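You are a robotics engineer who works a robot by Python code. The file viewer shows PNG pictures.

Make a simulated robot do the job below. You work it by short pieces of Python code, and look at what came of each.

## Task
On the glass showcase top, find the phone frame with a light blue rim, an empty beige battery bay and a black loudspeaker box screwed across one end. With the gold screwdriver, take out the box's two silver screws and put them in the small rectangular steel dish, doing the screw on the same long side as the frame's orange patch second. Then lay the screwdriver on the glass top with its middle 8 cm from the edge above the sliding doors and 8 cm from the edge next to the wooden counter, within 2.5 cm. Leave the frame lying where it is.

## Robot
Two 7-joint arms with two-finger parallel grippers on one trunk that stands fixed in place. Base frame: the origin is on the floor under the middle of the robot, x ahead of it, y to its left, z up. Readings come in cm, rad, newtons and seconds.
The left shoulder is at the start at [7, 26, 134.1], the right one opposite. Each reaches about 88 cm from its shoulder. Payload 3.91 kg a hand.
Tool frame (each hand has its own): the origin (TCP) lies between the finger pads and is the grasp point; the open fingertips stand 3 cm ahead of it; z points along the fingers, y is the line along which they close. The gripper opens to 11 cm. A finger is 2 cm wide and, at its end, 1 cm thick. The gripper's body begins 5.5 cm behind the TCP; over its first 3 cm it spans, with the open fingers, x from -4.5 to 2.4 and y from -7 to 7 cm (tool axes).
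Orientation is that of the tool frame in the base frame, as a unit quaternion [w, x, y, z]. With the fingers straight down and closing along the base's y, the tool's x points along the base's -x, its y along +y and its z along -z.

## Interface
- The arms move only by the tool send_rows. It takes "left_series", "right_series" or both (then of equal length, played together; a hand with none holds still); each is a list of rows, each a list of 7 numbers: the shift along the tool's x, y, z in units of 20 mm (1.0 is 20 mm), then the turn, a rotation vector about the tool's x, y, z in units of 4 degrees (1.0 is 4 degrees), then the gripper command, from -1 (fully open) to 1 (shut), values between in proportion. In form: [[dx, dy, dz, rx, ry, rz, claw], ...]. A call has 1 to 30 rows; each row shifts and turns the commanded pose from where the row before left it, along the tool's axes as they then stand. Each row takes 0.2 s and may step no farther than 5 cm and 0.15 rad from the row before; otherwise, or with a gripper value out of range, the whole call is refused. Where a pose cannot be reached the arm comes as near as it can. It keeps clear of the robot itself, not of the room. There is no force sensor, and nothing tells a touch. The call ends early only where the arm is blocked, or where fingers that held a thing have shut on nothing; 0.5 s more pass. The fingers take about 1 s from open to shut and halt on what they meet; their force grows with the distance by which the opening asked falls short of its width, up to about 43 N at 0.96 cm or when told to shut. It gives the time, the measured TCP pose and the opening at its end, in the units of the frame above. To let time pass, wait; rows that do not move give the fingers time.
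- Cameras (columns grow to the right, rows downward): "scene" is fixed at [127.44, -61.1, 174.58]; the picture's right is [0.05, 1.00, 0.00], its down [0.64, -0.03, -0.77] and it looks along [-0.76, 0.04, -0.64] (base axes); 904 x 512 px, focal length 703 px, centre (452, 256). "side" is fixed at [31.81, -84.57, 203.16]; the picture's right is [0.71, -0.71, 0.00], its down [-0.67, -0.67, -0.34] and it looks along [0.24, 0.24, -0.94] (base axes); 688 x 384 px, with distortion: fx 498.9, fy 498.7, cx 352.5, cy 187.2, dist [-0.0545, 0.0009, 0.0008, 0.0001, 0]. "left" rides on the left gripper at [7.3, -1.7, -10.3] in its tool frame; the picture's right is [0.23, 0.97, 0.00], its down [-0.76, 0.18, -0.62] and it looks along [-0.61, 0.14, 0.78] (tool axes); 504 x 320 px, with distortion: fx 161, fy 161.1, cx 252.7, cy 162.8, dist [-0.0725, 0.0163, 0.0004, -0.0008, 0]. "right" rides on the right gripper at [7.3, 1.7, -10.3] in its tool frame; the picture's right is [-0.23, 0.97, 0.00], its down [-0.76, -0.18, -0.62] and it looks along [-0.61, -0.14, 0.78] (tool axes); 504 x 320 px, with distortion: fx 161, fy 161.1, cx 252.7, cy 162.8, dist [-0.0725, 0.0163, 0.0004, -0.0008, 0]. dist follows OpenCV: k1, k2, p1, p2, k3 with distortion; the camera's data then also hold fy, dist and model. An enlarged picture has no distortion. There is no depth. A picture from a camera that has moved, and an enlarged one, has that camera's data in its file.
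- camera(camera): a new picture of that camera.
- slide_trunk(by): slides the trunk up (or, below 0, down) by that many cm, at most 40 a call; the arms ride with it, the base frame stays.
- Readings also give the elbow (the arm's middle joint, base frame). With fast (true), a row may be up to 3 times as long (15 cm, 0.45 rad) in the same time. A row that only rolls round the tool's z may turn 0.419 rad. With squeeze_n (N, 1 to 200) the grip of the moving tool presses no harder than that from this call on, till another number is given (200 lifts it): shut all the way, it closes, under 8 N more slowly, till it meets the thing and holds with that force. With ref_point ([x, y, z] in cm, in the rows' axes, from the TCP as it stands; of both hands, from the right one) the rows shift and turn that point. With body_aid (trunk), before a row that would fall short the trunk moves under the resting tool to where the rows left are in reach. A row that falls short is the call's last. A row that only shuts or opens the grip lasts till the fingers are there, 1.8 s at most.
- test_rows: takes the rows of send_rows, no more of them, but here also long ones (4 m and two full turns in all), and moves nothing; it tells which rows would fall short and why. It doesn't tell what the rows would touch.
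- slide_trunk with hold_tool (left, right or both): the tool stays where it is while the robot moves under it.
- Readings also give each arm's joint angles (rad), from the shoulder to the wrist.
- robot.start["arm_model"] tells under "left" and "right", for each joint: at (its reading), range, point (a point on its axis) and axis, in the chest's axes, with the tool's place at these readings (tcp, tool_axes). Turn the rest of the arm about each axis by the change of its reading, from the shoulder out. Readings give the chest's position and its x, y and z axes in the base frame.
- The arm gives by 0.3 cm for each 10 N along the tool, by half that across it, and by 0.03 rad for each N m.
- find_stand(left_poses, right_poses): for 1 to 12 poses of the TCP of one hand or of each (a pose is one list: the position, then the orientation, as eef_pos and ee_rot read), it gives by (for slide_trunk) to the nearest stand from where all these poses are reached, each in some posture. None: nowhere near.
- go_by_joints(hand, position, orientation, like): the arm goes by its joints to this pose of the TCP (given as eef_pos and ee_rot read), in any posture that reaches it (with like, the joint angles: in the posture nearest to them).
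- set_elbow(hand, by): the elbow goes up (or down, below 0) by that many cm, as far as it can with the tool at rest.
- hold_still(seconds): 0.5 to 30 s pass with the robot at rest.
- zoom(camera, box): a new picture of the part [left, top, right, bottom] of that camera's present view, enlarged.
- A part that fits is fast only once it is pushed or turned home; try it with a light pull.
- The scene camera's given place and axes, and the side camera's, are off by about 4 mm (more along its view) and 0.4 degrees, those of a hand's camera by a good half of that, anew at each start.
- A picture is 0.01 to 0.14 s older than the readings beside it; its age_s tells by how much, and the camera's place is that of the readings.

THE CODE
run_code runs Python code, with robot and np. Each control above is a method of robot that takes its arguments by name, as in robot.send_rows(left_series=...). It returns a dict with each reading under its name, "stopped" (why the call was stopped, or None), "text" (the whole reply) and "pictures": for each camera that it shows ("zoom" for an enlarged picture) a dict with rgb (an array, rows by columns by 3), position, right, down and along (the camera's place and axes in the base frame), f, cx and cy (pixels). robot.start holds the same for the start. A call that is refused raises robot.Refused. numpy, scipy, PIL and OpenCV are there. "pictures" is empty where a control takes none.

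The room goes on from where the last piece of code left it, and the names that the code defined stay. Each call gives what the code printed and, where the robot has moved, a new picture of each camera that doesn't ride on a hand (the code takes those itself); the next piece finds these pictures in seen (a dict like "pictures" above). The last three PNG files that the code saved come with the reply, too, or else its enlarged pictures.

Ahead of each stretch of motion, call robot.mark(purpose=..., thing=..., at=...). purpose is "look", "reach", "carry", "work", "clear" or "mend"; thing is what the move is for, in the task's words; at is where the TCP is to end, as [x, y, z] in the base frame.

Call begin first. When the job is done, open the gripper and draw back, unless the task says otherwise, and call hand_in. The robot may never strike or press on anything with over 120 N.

Request:
begin()

```text
The code runs in /workdir/runs/start0.
time: 0.0
left_eef_pos: [45.32, -6.58, 116.78]
left_ee_rot: [0.0, 0.0, 1.0, 0.001]
left_grip_width: 11.0
left_joint angles: [2.194, -0.234, -2.103, 1.651, -0.836, 0.552, -2.784]
left_elbow: [37.51, 14.82, 153.89]
right_eef_pos: [23.08, -74.42, 116.91]
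right_ee_rot: [0.0, 0.0, 1.0, 0.0]
right_grip_width: 11.0
right_joint angles: [0.297, 2.08, -0.791, 1.573, -1.115, 0.483, 1.412]
right_elbow: [4.39, -60.14, 150.55]
trunk travel left (down, up): [-85.1, 8.9]
chest position: [0.11, -0.02, 134.01]
chest axes: [[1.0, 0.0002, -0.0001], [-0.0002, 1.0, 0.0004], [0.0001, -0.0004, 1.0]]
at 0 s; pictures: scene, side
```

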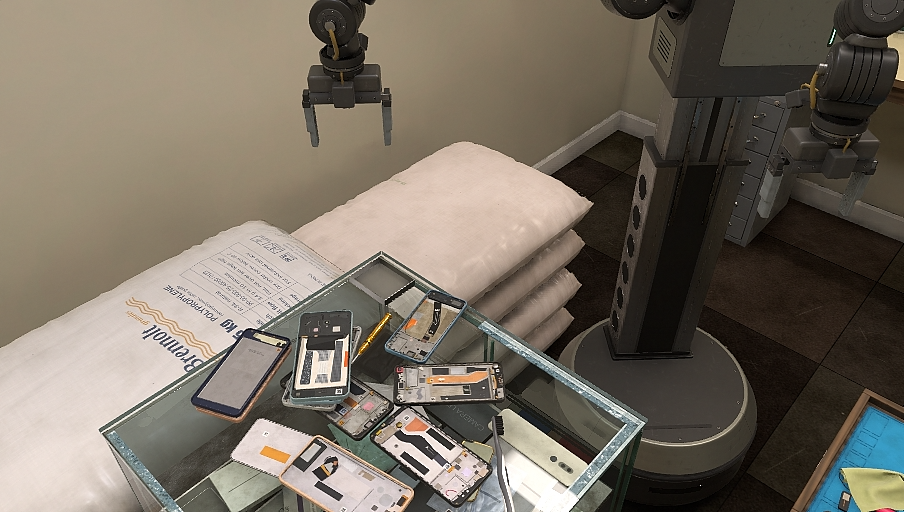

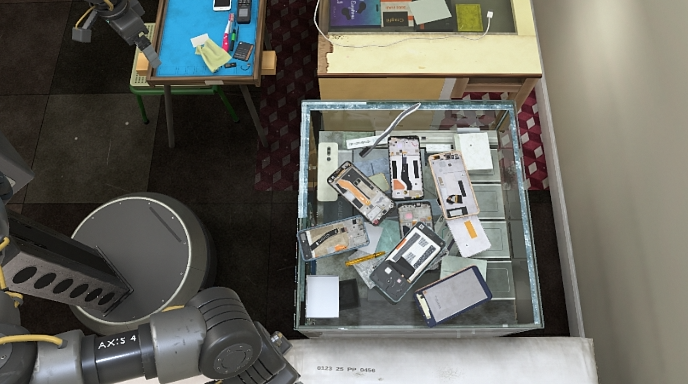

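```python
from PIL import Image
import json
print(robot.start.keys())
print(robot.start['text'])
print(robot.start['arm_model'])
def save(p,name):
    Image.fromarray(p['rgb']).save(name)
def info(p):
    return {k:(v if k!='rgb' else v.shape) for k,v in p.items()}
for k,p in robot.start['pictures'].items(): print(k,info(p))
z1=robot.zoom(camera='side',box=[280,80,560,350])['pictures']['zoom'];print(info(z1));save(z1,'a.png')
z2=robot.zoom(camera='scene',box=[340,240,500,380])['pictures']['zoom'];print(info(z2));save(z2,'b.png')
z3=robot.zoom(camera='side',box=[290,205,400,285])['pictures']['zoom'];print(info(z3));save(z3,'c.png')
```

```text
dict_keys(['stopped', 'text', 'time', 'left_eef_pos', 'left_ee_rot', 'left_grip_width', 'left_joint angles', 'left_elbow', 'right_eef_pos', 'right_ee_rot', 'right_grip_width', 'right_joint angles', 'right_elbow', 'trunk travel left (down, up)', 'chest position', 'chest axes', 'pictures', 'arm_model'])
time: 0.0
left_eef_pos: [45.32, -6.58, 116.78]
left_ee_rot: [0.0, 0.0, 1.0, 0.001]
left_grip_width: 11.0
left_joint angles: [2.194, -0.234, -2.103, 1.651, -0.836, 0.552, -2.784]
left_elbow: [37.51, 14.82, 153.89]
right_eef_pos: [23.08, -74.42, 116.91]
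right_ee_rot: [0.0, 0.0, 1.0, 0.0]
right_grip_width: 11.0
right_joint angles: [0.297, 2.08, -0.791, 1.573, -1.115, 0.483, 1.412]
right_elbow: [4.39, -60.14, 150.55]
trunk travel left (down, up): [-85.1, 8.9]
chest position: [0.11, -0.02, 134.01]
chest axes: [[1.0, 0.0002, -0.0001], [-0.0002, 1.0, 0.0004], [0.0001, -0.0004, 1.0]]
{'left': {'at': [2.19423, -0.233, -2.1026, 1.65108, -0.83531, 0.55187, -2.7845], 'range': [[-1.15192, 2.96706], [-0.40143, 2.56563], [-2.56563, 2.56563], [0.03491, 2.51327], [-1.46608, 1.46608], [-2.00713, 2.00713], [-3.00197, 3.00197]], 'point': [[6.98, 18.83, 0.0], [6.98, 26.06, 0.0], [15.95, 23.44, 6.45], [37.29, 14.73, 19.86], [41.41, -5.16, 8.22], [45.21, -6.58, 1.62], [45.21, -6.58, -3.88]], 'axis': [[0.0, -1.0, 0.0004], [-0.5839, 0.0003, 0.8119], [-0.7899, 0.2308, -0.5682], [0.5983, 0.4932, -0.6315], [-0.7981, 0.2973, -0.524], [0.3491, 0.9371, 0.0001], [0.0004, -0.0002, 1.0]], 'slides': [False, False, False, False, False, False, False], 'tcp': [45.21, -6.58, -17.38], 'tool_axes': [[-1.0, -0.0005, 0.0004], [-0.0005, 1.0, 0.0002], [-0.0004, 0.0002, -1.0]]}, 'right': {'at': [0.29653, 2.07973, -0.79116, 1.57324, -1.11492, 0.48381, 1.41162], 'range': [[-1.15192, 2.96706], [-0.40143, 2.56563], [-2.56563, 2.56563], [0.03491, 2.51327], [-1.46608, 1.46608], [-2.00713, 2.00713], [-3.00197, 3.00197]], 'point': [[6.98, -18.73, 0.01], [6.98, -25.97, 0.02], [5.37, -35.88, 5.31], [4.24, -60.08, 16.46], [23.63, -70.79, 8.86], [23.06, -74.35, 2.0], [23.06, -74.35, -3.5]], 'axis': [[0.0, -1.0, 0.0004], [-0.9563, -0.0001, -0.2923], [-0.1424, -0.8731, 0.4662], [0.5007, 0.3428, 0.7949], [-0.1403, -0.874, 0.4653], [0.9874, -0.1584, 0.0002], [0.0002, -0.0002, -1.0]], 'slides': [False, False, False, False, False, False, False], 'tcp': [23.06, -74.35, -17.0], 'tool_axes':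 [[-1.0, -0.0001, -0.0002], [-0.0001, 1.0, -0.0002], [0.0002, -0.0002, -1.0]]}}
scene {'position': array([127.44, -61.1 , 174.58]), 'right': array([0.0459, 0.9989, 0.    ]), 'down': array([ 0.6428, -0.0295, -0.7655]), 'along': array([-0.7647,  0.0351, -0.6434]), 'f': 703.4, 'cx': 452.0, 'cy': 256.0, 'age_s': 0.024, 'rgb': (512, 904, 3)}
right {'position': array([ 15.8 , -72.75, 127.25]), 'right': array([2.267e-01, 9.739e-01, 9.000e-04]), 'down': array([ 0.7608, -0.1777,  0.6243]), 'along': array([ 0.6081, -0.1409, -0.7813]), 'f': 161.0, 'cx': 252.7, 'cy': 162.8, 'fy': 161.1, 'dist': array([-0.0725,  0.0163,  0.0004, -0.0008,  0.    ]), 'model': 'radial', 'age_s': 0.04, 'rgb': (320, 504, 3)}
left {'position': array([ 37.9 ,  -8.3 , 127.03]), 'right': array([-2.276e-01,  9.738e-01,  4.000e-04]), 'down': array([0.7619, 0.1778, 0.6229]), 'along': array([ 0.6064,  0.1421, -0.7823]), 'f': 161.0, 'cx': 252.7, 'cy': 162.8, 'fy': 161.1, 'dist': array([-0.0725,  0.0163,  0.0004, -0.0008,  0.    ]), 'model': 'radial', 'age_s': 0.038, 'rgb': (320, 504, 3)}
side {'position': array([ 31.81, -84.57, 203.16]), 'right': array([ 0.7064, -0.7078,  0.    ]), 'down': array([-0.6667, -0.6653, -0.3359]), 'along': array([ 0.2378,  0.2373, -0.9419]), 'f': 498.9, 'cx': 352.5, 'cy': 187.2, 'fy': 498.7, 'dist': array([-0.0545,  0.0009,  0.0008,  0.0001,  0.    ]), 'model': 'radial', 'age_s': 0.032, 'rgb': (384, 688, 3)}
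{'position': array([ 31.81, -84.57, 203.16]), 'right': array([ 0.7064, -0.7078,  0.    ]), 'down': array([-0.6667, -0.6653, -0.3359]), 'along': array([ 0.2378,  0.2373, -0.9419]), 'f': 696.4, 'cx': 247.9, 'cy': 151.6, 'age_s': 0.032, 'rgb': (382, 688, 3)}
{'position': array([127.44, -61.1 , 174.58]), 'right': array([0.0459, 0.9989, 0.    ]), 'down': array([ 0.6428, -0.0295, -0.7655]), 'along': array([-0.7647,  0.0351, -0.6434]), 'f': 2572.3, 'cx': 569.0, 'cy': 58.5, 'age_s': 0.024, 'rgb': (512, 904, 3)}
{'position': array([ 31.81, -84.57, 203.16]), 'right': array([ 0.7064, -0.7078,  0.    ]), 'down': array([-0.6667, -0.6653, -0.3359]), 'along': array([ 0.2378,  0.2373, -0.9419]), 'f': 2375.3, 'cx': 379.7, 'cy': -84.7, 'age_s': 0.032, 'rgb': (382, 688, 3)}
at 0 s; pictures: a.png, b.png, c.png
```

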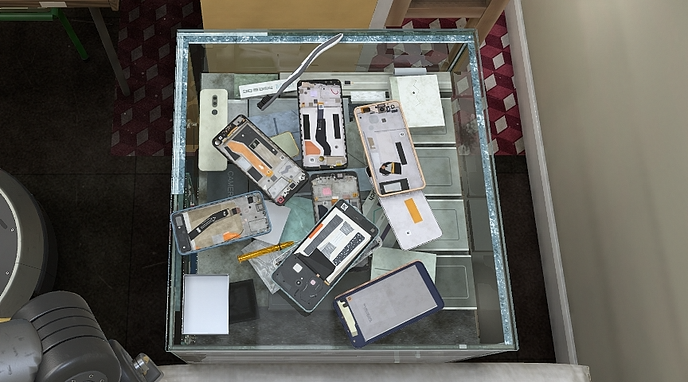

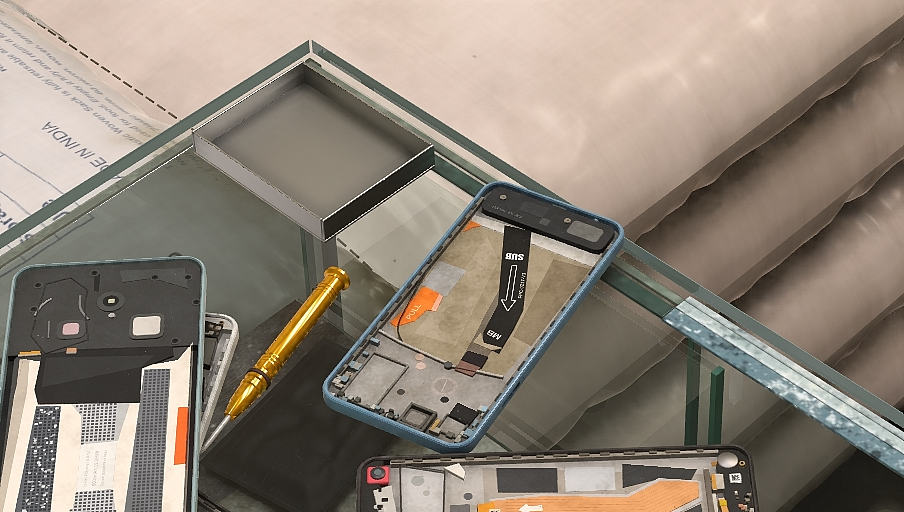

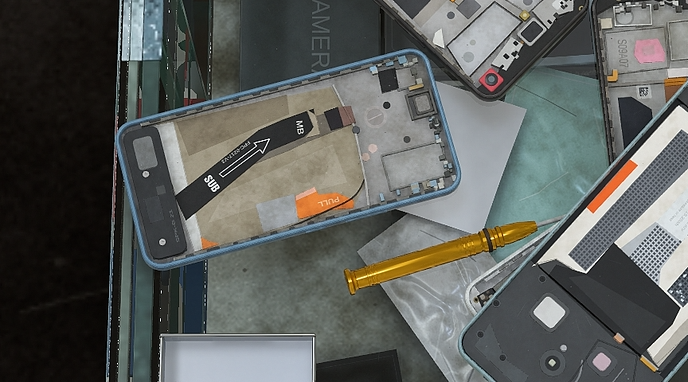

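```python
import cv2
from scipy.spatial.transform import Rotation as Rot
def ray(p,u,v):
    if 'dist' in p and p.get('dist') is not None:
        K=np.array([[p['f'],0,p['cx']],[0,p.get('fy',p['f']),p['cy']],[0,0,1]])
        x,y=cv2.undistortPointsIter(np.array([[[u,v]]],float),K,np.array(p['dist'],float),None,None,(3,100,1e-9))[0,0]
    else:
        x=(u-p['cx'])/p['f'];y=(v-p['cy'])/p['f']
    d=p['along']+x*p['right']+y*p['down']
    return np.array(p['position'],float),d/np.linalg.norm(d)
def onz(p,u,v,z):
    o,d=ray(p,u,v);return o+d*(z-o[2])/d[2]
def tri(*obs):
    A=np.zeros((3,3));b=np.zeros(3);R=[]
    for p,u,v in obs:
        o,d=ray(p,u,v);M=np.eye(3)-np.outer(d,d);A+=M;b+=M@o;R.append((o,M))
    X=np.linalg.solve(A,b)
    return X,[float(np.linalg.norm(M@(X-o))) for o,M in R]
def proj(p,X):
    d=np.array(X,float)-p['position'];x=d@p['right']/(d@p['along']);y=d@p['down']/(d@p['along'])
    if p.get('dist') is not None:
        k1,k2,p1,p2,k3=p['dist'];r=x*x+y*y;c=1+k1*r+k2*r*r+k3*r**3
        x,y=x*c+2*p1*x*y+p2*(r+2*x*x),y*c+p1*(r+2*y*y)+2*p2*x*y
    return np.array([p['cx']+p['f']*x,p['cy']+p.get('fy',p['f'])*y])
def zoom(cam,box,name=None):
    z=robot.zoom(camera=cam,box=[float(b) for b in box])['pictures']['zoom']
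    if name: save(z,name)
    return z
np.set_printoptions(precision=3,suppress=True)
sA=zoom('scene',[420,282,474,314],'a.png')
sB=zoom('side',[292,226,332,266],'b.png')
sC=zoom('scene',[340,305,410,370],'c.png')
for z in (sA,sB,sC):print(info(z))
```

```text
{'position': array([127.44, -61.1 , 174.58]), 'right': array([0.046, 0.999, 0.   ]), 'down': array([ 0.643, -0.029, -0.765]), 'along': array([-0.765,  0.035, -0.643]), 'f': 11253.7, 'cx': 532.0, 'cy': -416.0, 'age_s': 0.024, 'rgb': (512, 904, 3)}
{'position': array([ 31.81, -84.57, 203.16]), 'right': array([ 0.706, -0.708,  0.   ]), 'down': array([-0.667, -0.665, -0.336]), 'along': array([ 0.238,  0.237, -0.942]), 'f': 4745.5, 'cx': 729.8, 'cy': -369.3, 'age_s': 0.032, 'rgb': (382, 688, 3)}
{'position': array([127.44, -61.1 , 174.58]), 'right': array([0.046, 0.999, 0.   ]), 'down': array([ 0.643, -0.029, -0.765]), 'along': array([-0.765,  0.035, -0.643]), 'f': 5540.3, 'cx': 1058.5, 'cy': -386.0, 'age_s': 0.024, 'rgb': (512, 904, 3)}
at 0 s; pictures: a.png, b.png, c.png
```

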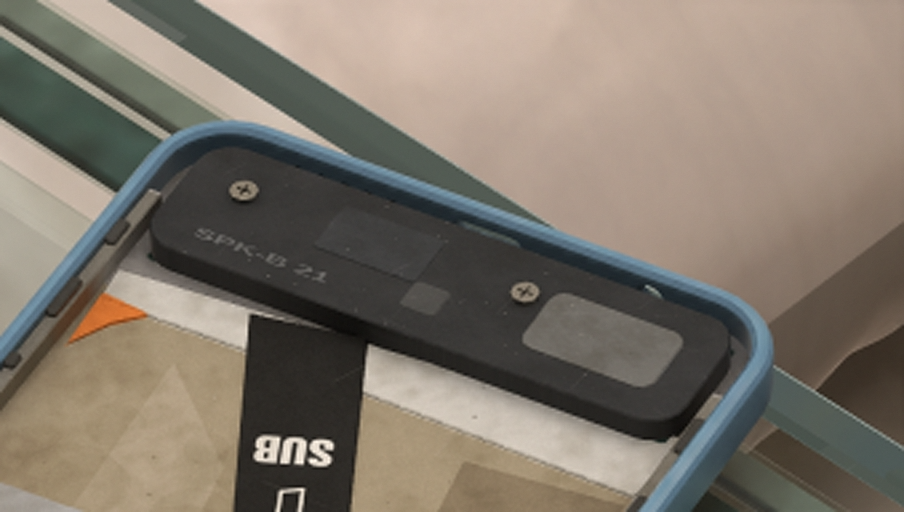

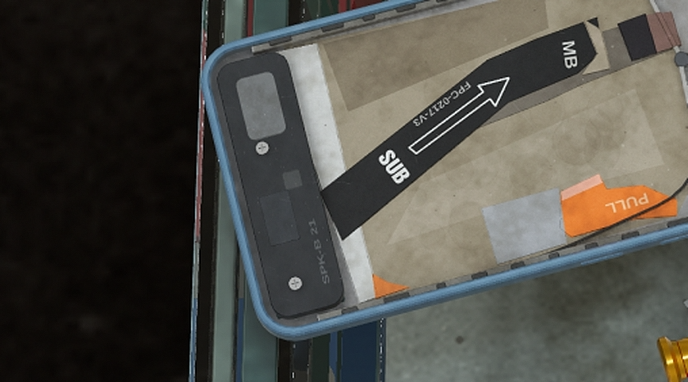

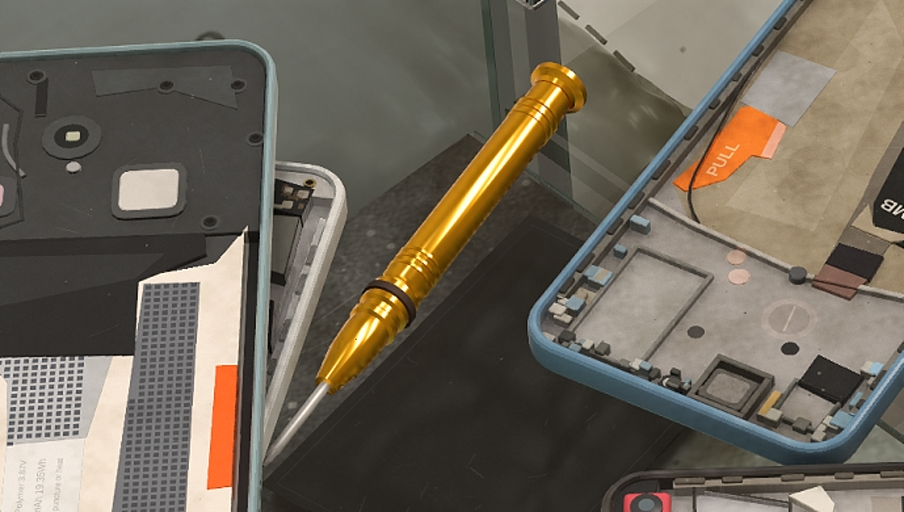

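```python
print('screw A (first)',tri((sA,525,292),(sB,262,148)))
print('screw B (orange side)',tri((sA,243.5,190.5),(sB,295,283)))
sD=zoom('side',[340,238,400,272],'a.png')
sE=zoom('side',[288,265,368,340],'b.png')
sF=zoom('scene',[335,243,425,313],'c.png')
```

```text
screw A (first) (array([ 42.466, -57.736,  93.266]), [0.4850838891000077, 0.48508388910001227])
screw B (orange side) (array([ 40.79 , -60.64 ,  93.277]), [0.4939813846441732, 0.49398138464416613])
at 0 s; pictures: a.png, b.png, c.png
```

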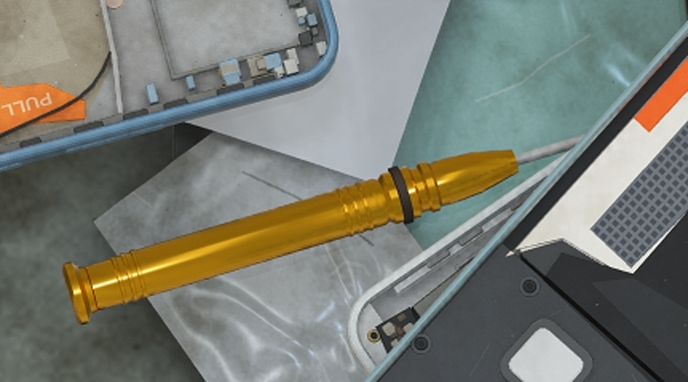

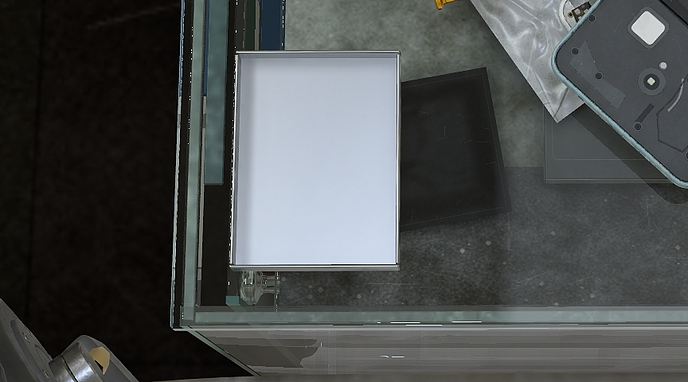

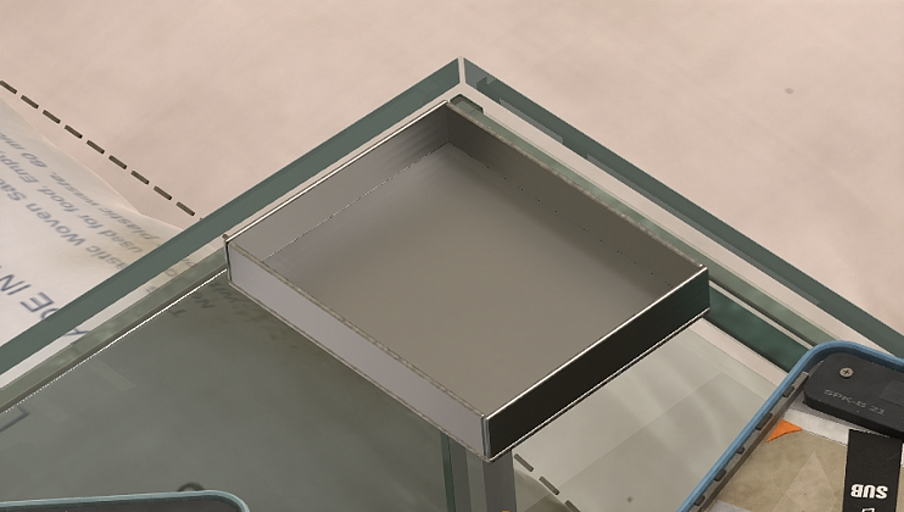

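```python
sG=zoom('scene',[440,290,680,512],'a.png')
sH=zoom('side',[285,85,425,185],'b.png')
r0=robot.camera(camera='right')['pictures']['right']
l0=robot.camera(camera='left')['pictures']['left']
Image.fromarray(np.vstack([r0['rgb'],l0['rgb']])).resize((1008,1280),Image.LANCZOS).save('c.png')
```

```text
at 0 s; pictures: a.png, b.png, c.png
```

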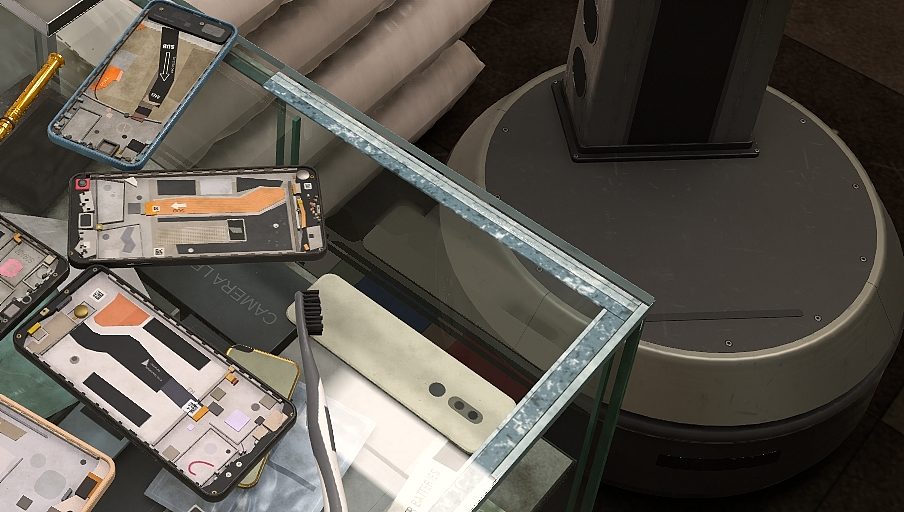

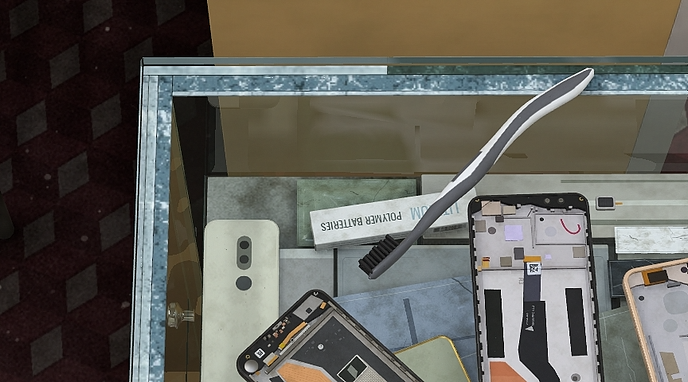

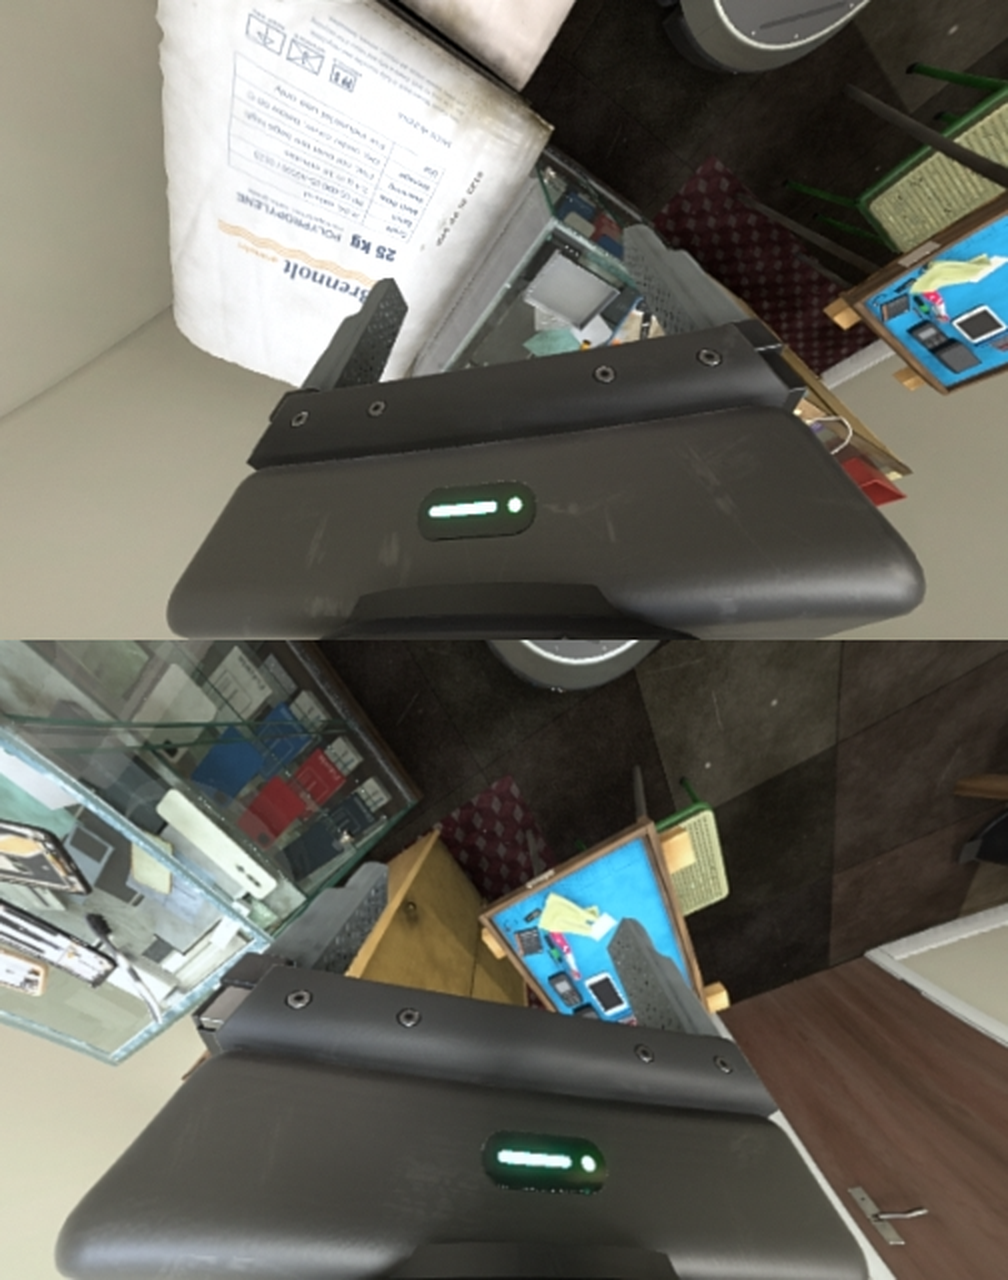

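```python
gR=zoom('scene',[290,55,410,155],'a.png')
gL=zoom('scene',[745,120,895,225],'b.png')
gS=zoom('side',[60,0,180,80],'c.png')
```

```text
at 0 s; pictures: a.png, b.png, c.png
```

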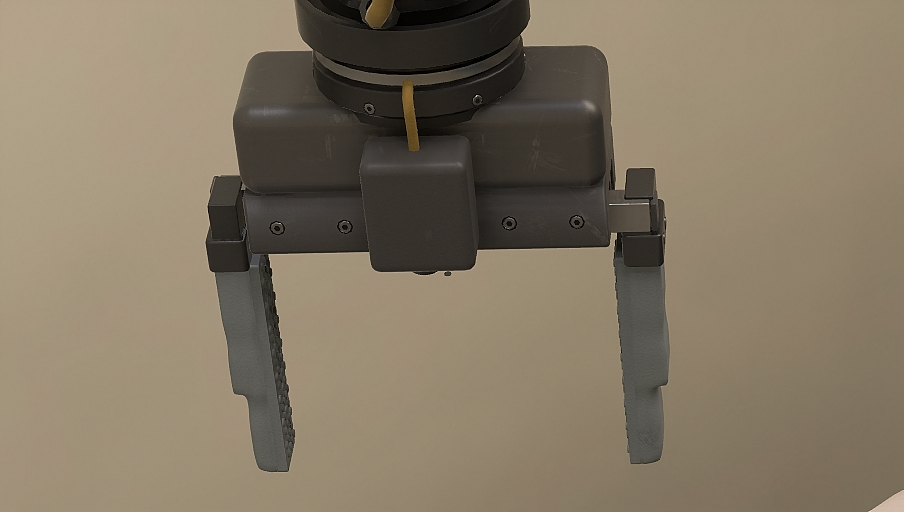

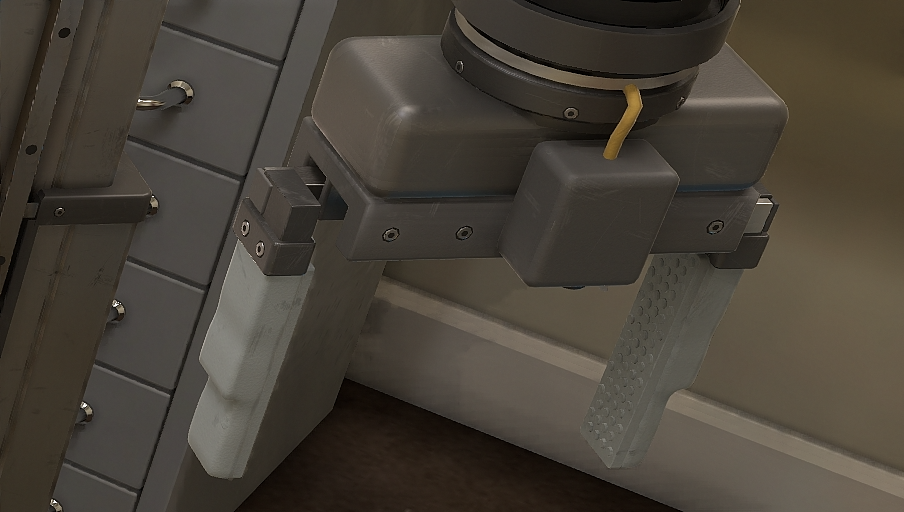

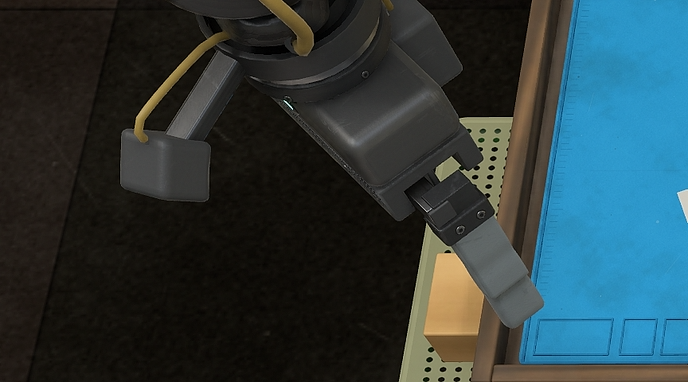

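```python
sI=zoom('scene',[85,315,305,460],'a.png')
sJ=zoom('side',[400,245,560,340],'b.png')
for n,a,b in [('dishBL',(sF,447,100),(sE,232,265)),('dishTL',(sF,708,268),(sE,236,51)),('dishTR',(sF,486,418),(sE,400,51)),('dishBR',(sF,226,238),(sE,399,265)),
 ('corner dish',(sF,461,58),(sE,171,327)),('corner counter',(sG,656,300),(sH,141,58)),('nose',(sC,327,386),(sD,516,158)),('butt',(sC,560,86),(sD,72,294))]:
    print(n,tri(a,b))
def pose(r,h):
    q=r[h+'_ee_rot'];return np.array(r[h+'_eef_pos'],float),Rot.from_quat([q[1],q[2],q[3],q[0]]).as_matrix()
for h,p in (('right',gR),('left',gL),('left',gS)):
    P,R=pose(robot.start,h)
    print(h,[ (x,y,proj(p,P+R@np.array([x,y,3]))) for x in(-1,1) for y in (-5.5,5.5)])
print(robot.start['right_eef_pos'],robot.start['right_ee_rot'])
```

```text
dishBL (array([ 31.397, -70.206,  93.946]), [0.598441584145978, 0.5984415841459798])
dishTL (array([ 37.723, -63.826,  93.884]), [0.5210334814197741, 0.5210334814197706])
dishTR (array([ 42.722, -68.878,  94.04 ]), [0.5289000658437938, 0.5289000658437779])
dishBR (array([ 36.355, -75.212,  94.092]), [0.5886950830876715, 0.5886950830876457])
corner dish (array([ 27.817, -70.056,  92.31 ]), [0.5712203802171657, 0.5712203802171824])
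corner counter (array([ 67.314, -30.709,  92.292]), [0.3452171825618629, 0.34521718256186623])
nose (array([ 53.738, -72.506,  93.284]), [0.4863016263771657, 0.48630162637715146])
butt (array([ 45.581, -68.154,  93.194]), [0.49096058316106883, 0.49096058316109376])
right [(-1, -5.5, array([252.097, 432.803])), (-1, 5.5, array([590.369, 424.837])), (1, -5.5, array([258.602, 401.547])), (1, 5.5, array([592.518, 393.784]))]
left [(-1, -5.5, array([208.464, 428.527])), (-1, 5.5, array([568.016, 418.034])), (1, -5.5, array([183.352, 389.734])), (1, 5.5, array([537.745, 379.531]))]
left [(-1, -5.5, array([534.659, 272.248])), (-1, 5.5, array([392.66 , 133.069])), (1, -5.5, array([500.142, 298.3  ])), (1, 5.5, array([358.347, 157.872]))]
[23.08, -74.42, 116.91] [0.0, 0.0, 1.0, 0.0]
at 0 s; pictures: a.png, b.png
```

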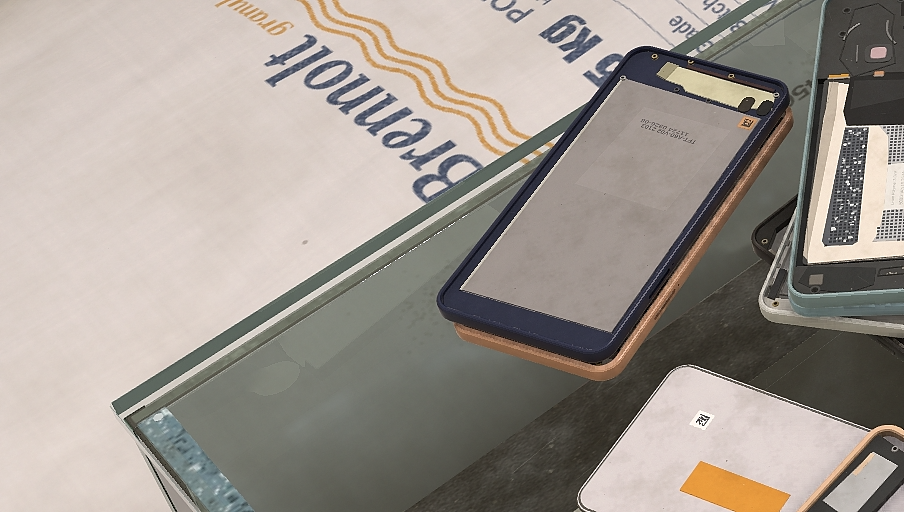

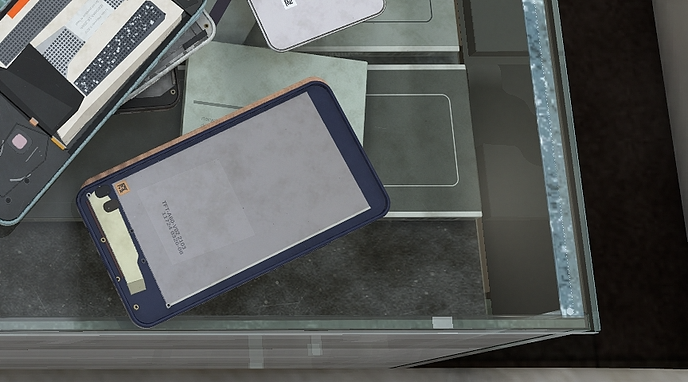

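```python
hR1=zoom('right',[250,95,345,185]);hR2=zoom('right',[130,125,230,225]);hR3=zoom('right',[290,100,400,200])
print(info(hR1))
def up(p,s=2): return np.array(Image.fromarray(p['rgb']).resize((p['rgb'].shape[1]*s,p['rgb'].shape[0]*s),Image.BICUBIC))
def upz(p,s=2):
    q=dict(p);q['rgb']=up(p,s);q['f']=p['f']*s;q['cx']=(p['cx']+.5)*s-.5;q['cy']=(p['cy']+.5)*s-.5
    if 'fy' in p:q['fy']=p['fy']*s
    return q
hR1,hR2,hR3=[upz(h) for h in (hR1,hR2,hR3)]
save(hR1,'a.png');save(hR2,'b.png');save(hR3,'c.png')
P,R=pose(robot.start,'right')
for p in (hR2,hR3):print([ (x,y,proj(p,P+R@np.array([x,y,3]))) for x in(-1,1) for y in (-5.5,5.5)])
```

```text
{'position': array([ 15.8 , -72.75, 127.25]), 'right': array([0.227, 0.974, 0.001]), 'down': array([ 0.761, -0.178,  0.624]), 'along': array([ 0.608, -0.141, -0.781]), 'f': 552.2, 'cx': 92.2, 'cy': 241.0, 'age_s': 0.04, 'rgb': (319, 504, 3)}
[(-1, -5.5, array([660.057, 195.891])), (-1, 5.5, array([1333.682,   62.518])), (1, -5.5, array([606.518,  94.312])), (1, 5.5, array([1333.879,  -62.391]))]
[(-1, -5.5, array([-379.397,  358.08 ])), (-1, 5.5, array([282.431, 227.041])), (1, -5.5, array([-431.999,  258.279])), (1, 5.5, array([282.625, 104.32 ]))]
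at 0 s; pictures: a.png, b.png, c.png
```

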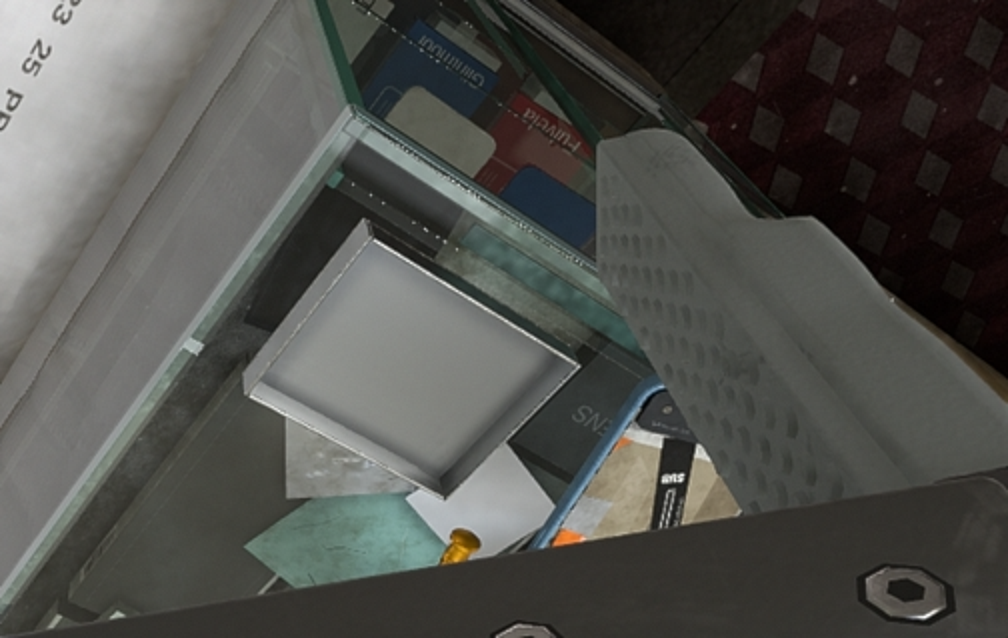

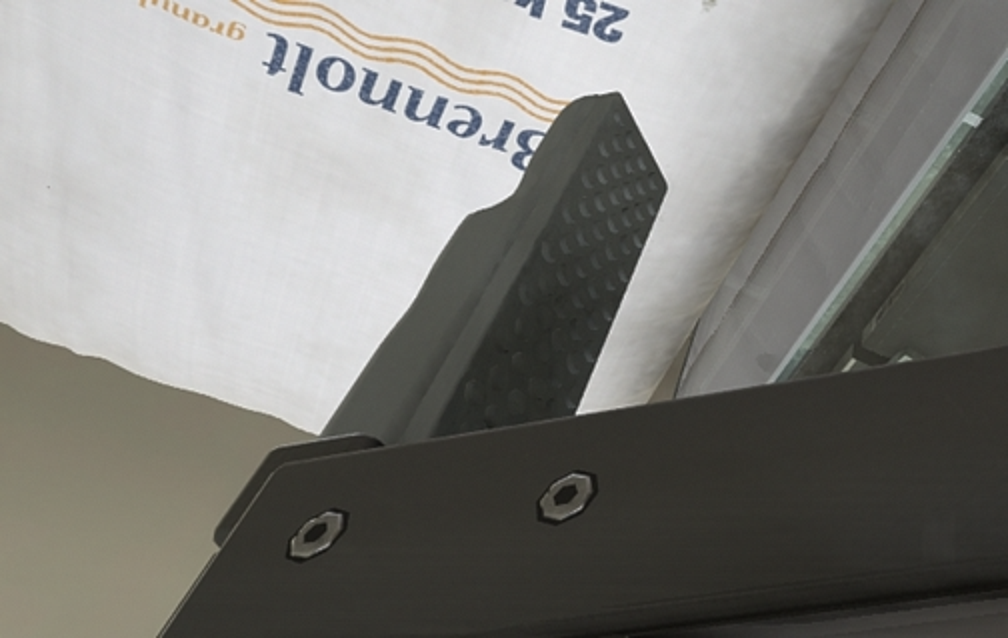

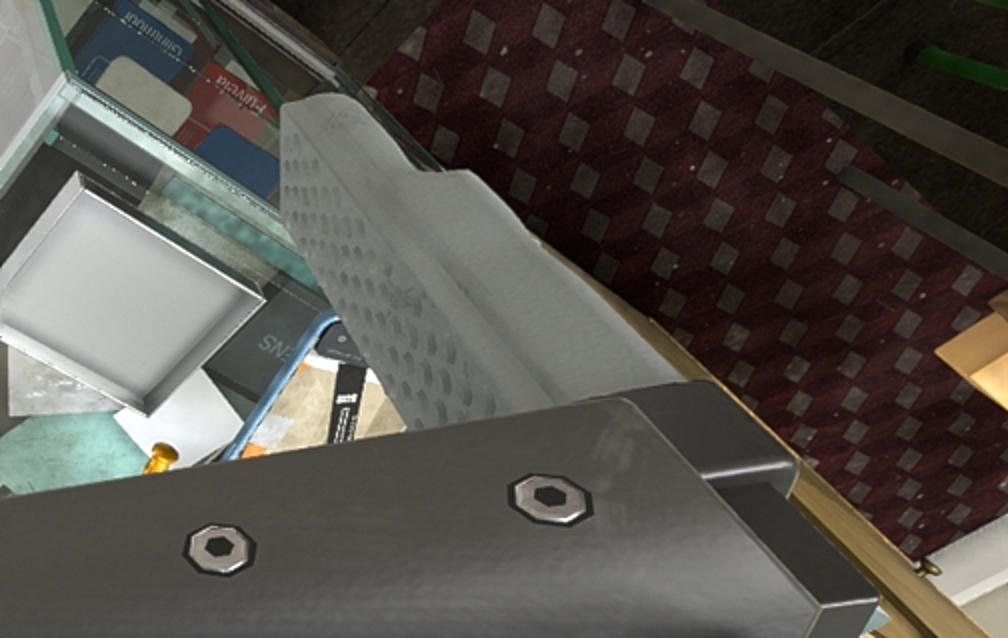

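```python
hL1=upz(zoom('left',[20,90,200,225]));hL2=upz(zoom('left',[280,125,380,225]));hL3=upz(zoom('left',[125,100,225,200]))
save(hL1,'a.png');save(hL2,'b.png');save(hL3,'c.png')
P,R=pose(robot.start,'left')
for p in (hL2,hL3):print([ (x,y,proj(p,P+R@np.array([x,y,3]))) for x in(-1,1) for y in (-5.5,5.5)])
```

```text
[(-1, -5.5, array([-352.087,   76.367])), (-1, 5.5, array([317.023, 208.508])), (1, -5.5, array([-352.018,  -46.611])), (1, 5.5, array([370.204, 108.465]))]
[(-1, -5.5, array([630.113, 237.498])), (-1, 5.5, array([1300.319,  369.855])), (1, -5.5, array([630.183, 114.318])), (1, 5.5, array([1353.588,  269.648]))]
at 0 s; pictures: a.png, b.png, c.png
```

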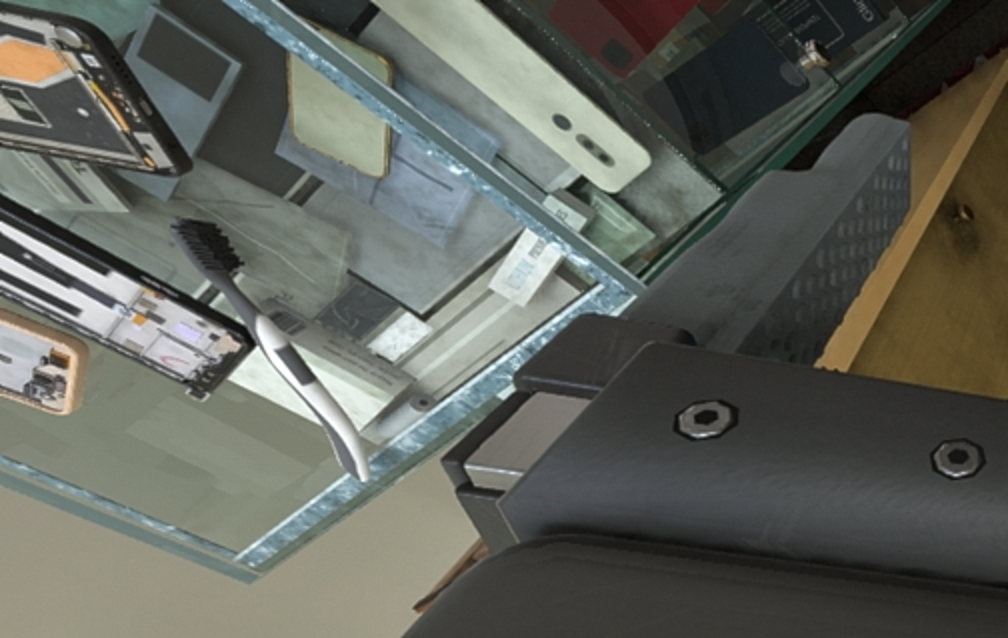

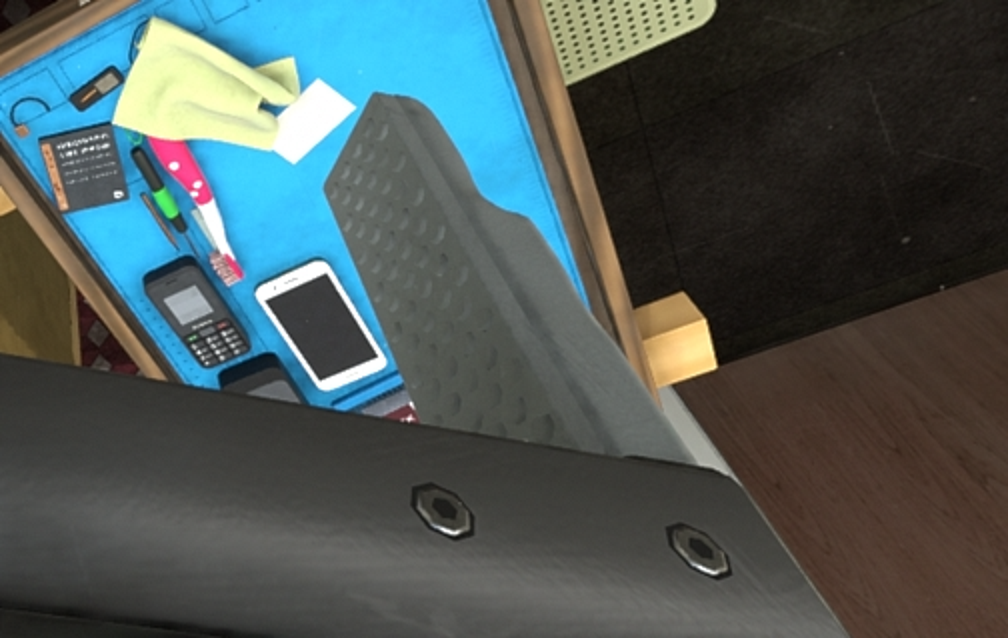

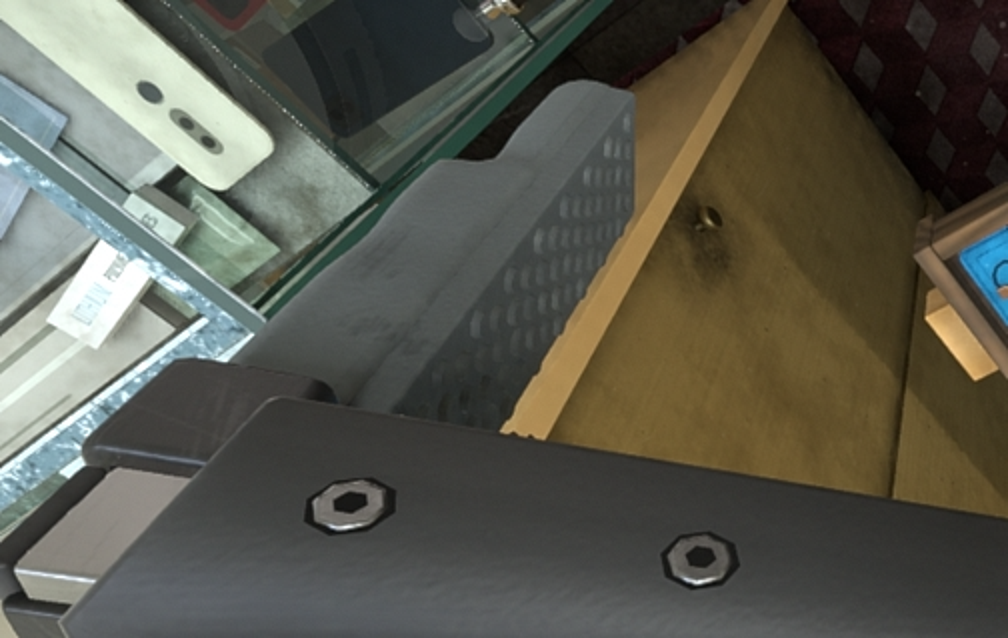

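```python
from scipy.optimize import least_squares
CAMS=['scene','side','right','left']
OBS=[] # (cam,pic,u,v,target,sigma_rad)
def ob(cam,p,u,v,t,s=None):
    if s is None: s=max(1.5/p['f'],{'scene':2e-4,'side':3e-4}.get(cam,2e-3))
    OBS.append((cam,{k:w for k,w in p.items() if k!='rgb'},u,v,t,s))
def W(n):return ('w',n)
PR0=pose(robot.start,'right')+(11.0,);PL0=pose(robot.start,'left')+(11.0,)
for n,a,b in [('A',(sA,525,292),(sB,262,148)),('B',(sA,243.5,190.5),(sB,295,283)),('dBL',(sF,447,100),(sE,232,265)),('dTL',(sF,708,268),(sE,236,51)),('dTR',(sF,486,418),(sE,400,51)),('dBR',(sF,226,238),(sE,399,265)),
 ('c1',(sF,461,58),(sE,171,327)),('c2',(sG,656,300),(sH,141,58)),('nose',(sC,327,386),(sD,516,158)),('butt',(sC,560,86),(sD,72,294)),
 ('c3',(sI,111,404),(sJ,599,331)),('p1',(sI,623,78),(sJ,169,305)),('p2',(sI,747,123),(sJ,122,188)),('p3',(sI,654,56),(sJ,136,307)),('lens',(sG,438,390),(sH,244,283))]:
    ob('scene',*a,W(n),s=6e-4 if n in('nose','butt') else None);ob('side',*b,W(n),s=6e-4 if n in('nose','butt') else None)
ob('right',hR1,667,409,W('B'));ob('right',hR1,371,235,W('dBL'));ob('right',hR1,579,366,W('dTL'));ob('right',hR1,445,499,W('dTR'));ob('right',hR1,248,394,W('dBR'));ob('right',hR1,353,112,W('c1'),s=4e-3)
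ob('left',hL1,562,121,W('lens'));ob('left',hL1,364,481,W('tb'),s=4e-3);ob('side',sH,593,70,W('tb'),s=1e-3)
# gripper
for (u,v),k in zip([(277,228),(345,226.5),(509.5,223),(577,221.5)],[-2,-1,1,2]): ob('scene',gR,u,v,('bolt',PR0,-1,k))
for (u,v),k in zip([(391,234),(464.5,233),(715.5,227)],[-2,-1,2]): ob('scene',gL,u,v,('bolt',PL0,-1,k))
ob('scene',gR,289,471,('tip',PR0,-1,-1),s=8e-4);ob('scene',gR,630,463,('tip',PR0,-1,1),s=8e-4)
ob('scene',gL,243,477,('tip',PL0,-1,-1),s=8e-4);ob('scene',gL,609,468,('tip',PL0,-1,1),s=8e-4);ob('scene',gL,581,431,('tip',PL0,1,1),s=8e-4)
ob('scene',gL,245,228,('fb',PL0,1,-1));ob('scene',gL,260,248,('fb',PL0,-1,-1))
ob('side',gS,460.5,230,('fb',PL0,1,-1));ob('side',gS,481,214,('fb',PL0,-1,-1))
for p,u,v,k in [(hR2,317,534,-2),(hR2,567,496,-1),(hR3,219,548,1),(hR3,550,498,2)]: ob('right',p,u,v,('bolt',PR0,1,k),s=8e-3)
for p,u,v,k in [(hL3,350,504,-2),(hL3,700,558,-1),(hL2,443,510,1),(hL2,699,550,2)]: ob('left',p,u,v,('bolt',PL0,1,k),s=8e-3)
for p,u,v,a,b in [(hR2,616,92,1,-1),(hR2,668,187,-1,-1),(hR3,280,105,1,1),(hR3,281,222,-1,1)]: ob('right',p,u,v,('tip',PR0,a,b),s=4e-3)
for p,u,v,a,b in [(hL3,634,93,1,-1),(hL3,634,213,-1,-1),(hL2,375,93,1,1),(hL2,323,189,-1,1)]: ob('left',p,u,v,('tip',PL0,a,b),s=4e-3)
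G0=np.array([2.3,2.5,4.6,-6.5,1.0,3.0,0.6,1.5,-5.0]);GS=np.array([.3,1,1,1,.1,.05,1,.5,1])
def gpt(t,G):
    P,R,w=t[1]
    if t[0]=='bolt': l=[t[2]*G[0],np.sign(t[3])*G[abs(t[3])],G[3]]
    elif t[0]=='tip': l=[t[2]*G[4],t[3]*w/2,G[5]]
    elif t[0]=='fb': l=[t[2]*G[6],t[3]*(w/2+G[7]),G[8]]
    return P+R@np.array(l)
def corr(p,c):
    M=np.column_stack([p['right'],p['down'],p['along']]);U,_,Vt=np.linalg.svd(M);M=U@Vt
    q=dict(p);q['position']=p['position']+M@c[:3];M=M@Rot.from_rotvec(c[3:]).as_matrix()
    q['right'],q['down'],q['along']=M.T;return q
CC={c:np.zeros(6) for c in CAMS};WP={};EQZ=[('c1','c2'),('c1','c3'),('A','B'),('dBL','dTL'),('dBL','dTR'),('dBL','dBR')]
def BA(verbose=True):
    global G
    names=sorted({o[4][1] for o in OBS if o[4][0]=='w'})
    X0=[tri(*[(corr(o[1],CC[o[0]]),o[2],o[3]) for o in OBS if o[4][0]=='w' and o[4][1]==n])[0] for n in names]
    x0=np.concatenate([CC[c] for c in CAMS]+[G0]+X0)
    ps=np.array([.4,.4,.6,.007,.007,.007]);PS=np.concatenate([ps,ps,ps*.55,ps*.55])
    def f(x):
        C={c:x[6*i:6*i+6] for i,c in enumerate(CAMS)};G=x[24:33];Wp={n:x[33+3*i:36+3*i] for i,n in enumerate(names)}
        r=[]
        for cam,p,u,v,t,s in OBS:
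            X=Wp[t[1]] if t[0]=='w' else gpt(t,G)
            r+=list((proj(corr(p,C[cam]),X)-[u,v])/p['f']/s)
        r+=list(x[:24]/PS)+list((G-G0)/GS)+[(Wp[a][2]-Wp[b][2])/.05 for a,b in EQZ]
        return np.array(r)
    s=least_squares(f,x0,loss='soft_l1',f_scale=2);x=s.x
    sd=np.sqrt(np.diag(np.linalg.inv(s.jac.T@s.jac)))
    for i,c in enumerate(CAMS):CC[c]=x[6*i:6*i+6];print(c,x[6*i:6*i+3],np.degrees(x[6*i+3:6*i+6]))
    G=x[24:33];print('G',G)
    for i,n in enumerate(names):
        WP[n]=x[33+3*i:36+3*i]
        if verbose:print(n,WP[n],sd[33+3*i:36+3*i])
    r=s.fun[:2*len(OBS)].reshape(-1,2);print('rms',np.sqrt((r**2).mean()),[(o[0],o[4][0],o[4][1] if o[4][0]=='w' else o[4][2:],e.round(1)) for o,e in zip(OBS,r) if abs(e).max()>2.2])
BA()
```

```text
scene [-0.18  -0.546  0.085] [ 0.34  -0.43  -0.322]
side [ 0.157 -0.134  0.09 ] [ 0.269 -0.043  0.171]
right [-0.066  0.137 -0.314] [ 0.039  0.111 -0.077]
left [-0.103  0.294 -0.002] [-0.049  0.106 -0.054]
G [ 2.249  2.518  4.594 -6.237  0.966  3.022  0.548  1.705 -4.752]
A [ 42.836 -58.295  95.547] [0.067 0.034 0.085]
B [ 41.198 -61.155  95.548] [0.068 0.034 0.085]
butt [ 45.897 -68.501  95.335] [0.089 0.059 0.128]
c1 [ 28.5   -70.456  94.654] [0.09  0.046 0.097]
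c2 [ 67.212 -31.697  94.655] [0.092 0.088 0.104]
c3 [  65.932 -107.864   94.64 ] [0.114 0.104 0.104]
dBL [ 31.952 -70.57   96.181] [0.076 0.042 0.084]
dBR [ 36.821 -75.458  96.204] [0.079 0.045 0.087]
dTL [ 38.215 -64.303  96.173] [0.075 0.04  0.087]
dTR [ 43.078 -69.22   96.176] [0.078 0.043 0.087]
lens [ 64.286 -43.36   81.683] [0.098 0.084 0.155]
nose [ 53.918 -72.746  95.294] [0.089 0.063 0.127]
p1 [ 50.537 -90.664  96.147] [0.11  0.076 0.138]
p2 [ 53.346 -84.853  96.092] [0.105 0.072 0.136]
p3 [ 49.246 -89.53   96.151] [0.109 0.074 0.137]
tb [ 86.857 -53.315  95.382] [0.173 0.128 0.238]
rms 0.3660236104828641 []
at 0 s; pictures: none, as the robot has not moved
```

```python
def Z(cam,box,name=None,s=1):
    z=zoom(cam,box)
    if s>1:z=upz(z,s)
    if name:save(z,name)
    q=corr(z,CC[cam]);q['raw']={k:w for k,w in z.items() if k!='rgb'};q['cam']=cam;return q
def cam(c,name=None,s=1):
    z=robot.camera(camera=c)['pictures'][c]
    if s>1:z=upz(z,s)
    if name:save(z,name)
    q=corr(z,CC[c]);q['raw']={k:w for k,w in z.items() if k!='rgb'};q['cam']=c;return q
def Zat(c,X,half,name=None,s=1):
    p=cam(c);u,v=proj(p,X);d=(np.array(X)-p['position'])@p['along'];h=half*p['f']/d;H,Wd=p['rgb'].shape[:2];w=h*Wd/H
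    return Z(c,[max(0,u-w),max(0,v-h),min(Wd,u+w),min(H,v+h)],name,s)
t1=Zat('scene',[55.5,-73.5,95.3],3,'a.png');t2=Zat('side',[55.5,-73.5,95.3],3,'b.png',2)
# rectified top view at glass height + 0.6
def ortho(p,x0,x1,y0,y1,z,res=30,grid=True):
    xs=np.arange(x0,x1,1/res);ys=np.arange(y1,y0,-1/res);XX,YY=np.meshgrid(xs,ys)
    d=np.stack([XX,YY,np.full_like(XX,z)],-1)-p['position'];w=d@p['along']
    u=p['cx']+p['f']*(d@p['right'])/w;v=p['cy']+p['f']*(d@p['down'])/w
    im=cv2.remap(p['rgb'],u.astype('f4'),v.astype('f4'),cv2.INTER_CUBIC).copy()
    if grid:
        g=5 if grid is True else grid
        for x in np.arange(np.ceil(x0/g)*g,x1,g):
            c=int((x-x0)*res);cv2.line(im,(c,0),(c,im.shape[0]),(0,255,0),1);cv2.putText(im,'%g'%x,(c+2,12),0,.45,(255,255,0),1)
        for y in np.arange(np.ceil(y0/g)*g,y1,g):
            c=int((y1-y)*res);cv2.line(im,(0,c),(im.shape[1],c),(0,255,0),1);cv2.putText(im,'%g'%y,(2,c-2),0,.45,(255,255,0),1)
    return im
top0=Z('side',[280,80,480,345])
Image.fromarray(ortho(top0,25,85,-85,-25,95.2,17)).save('c.png')
```

```text
at 0 s; pictures: a.png, b.png, c.png
```

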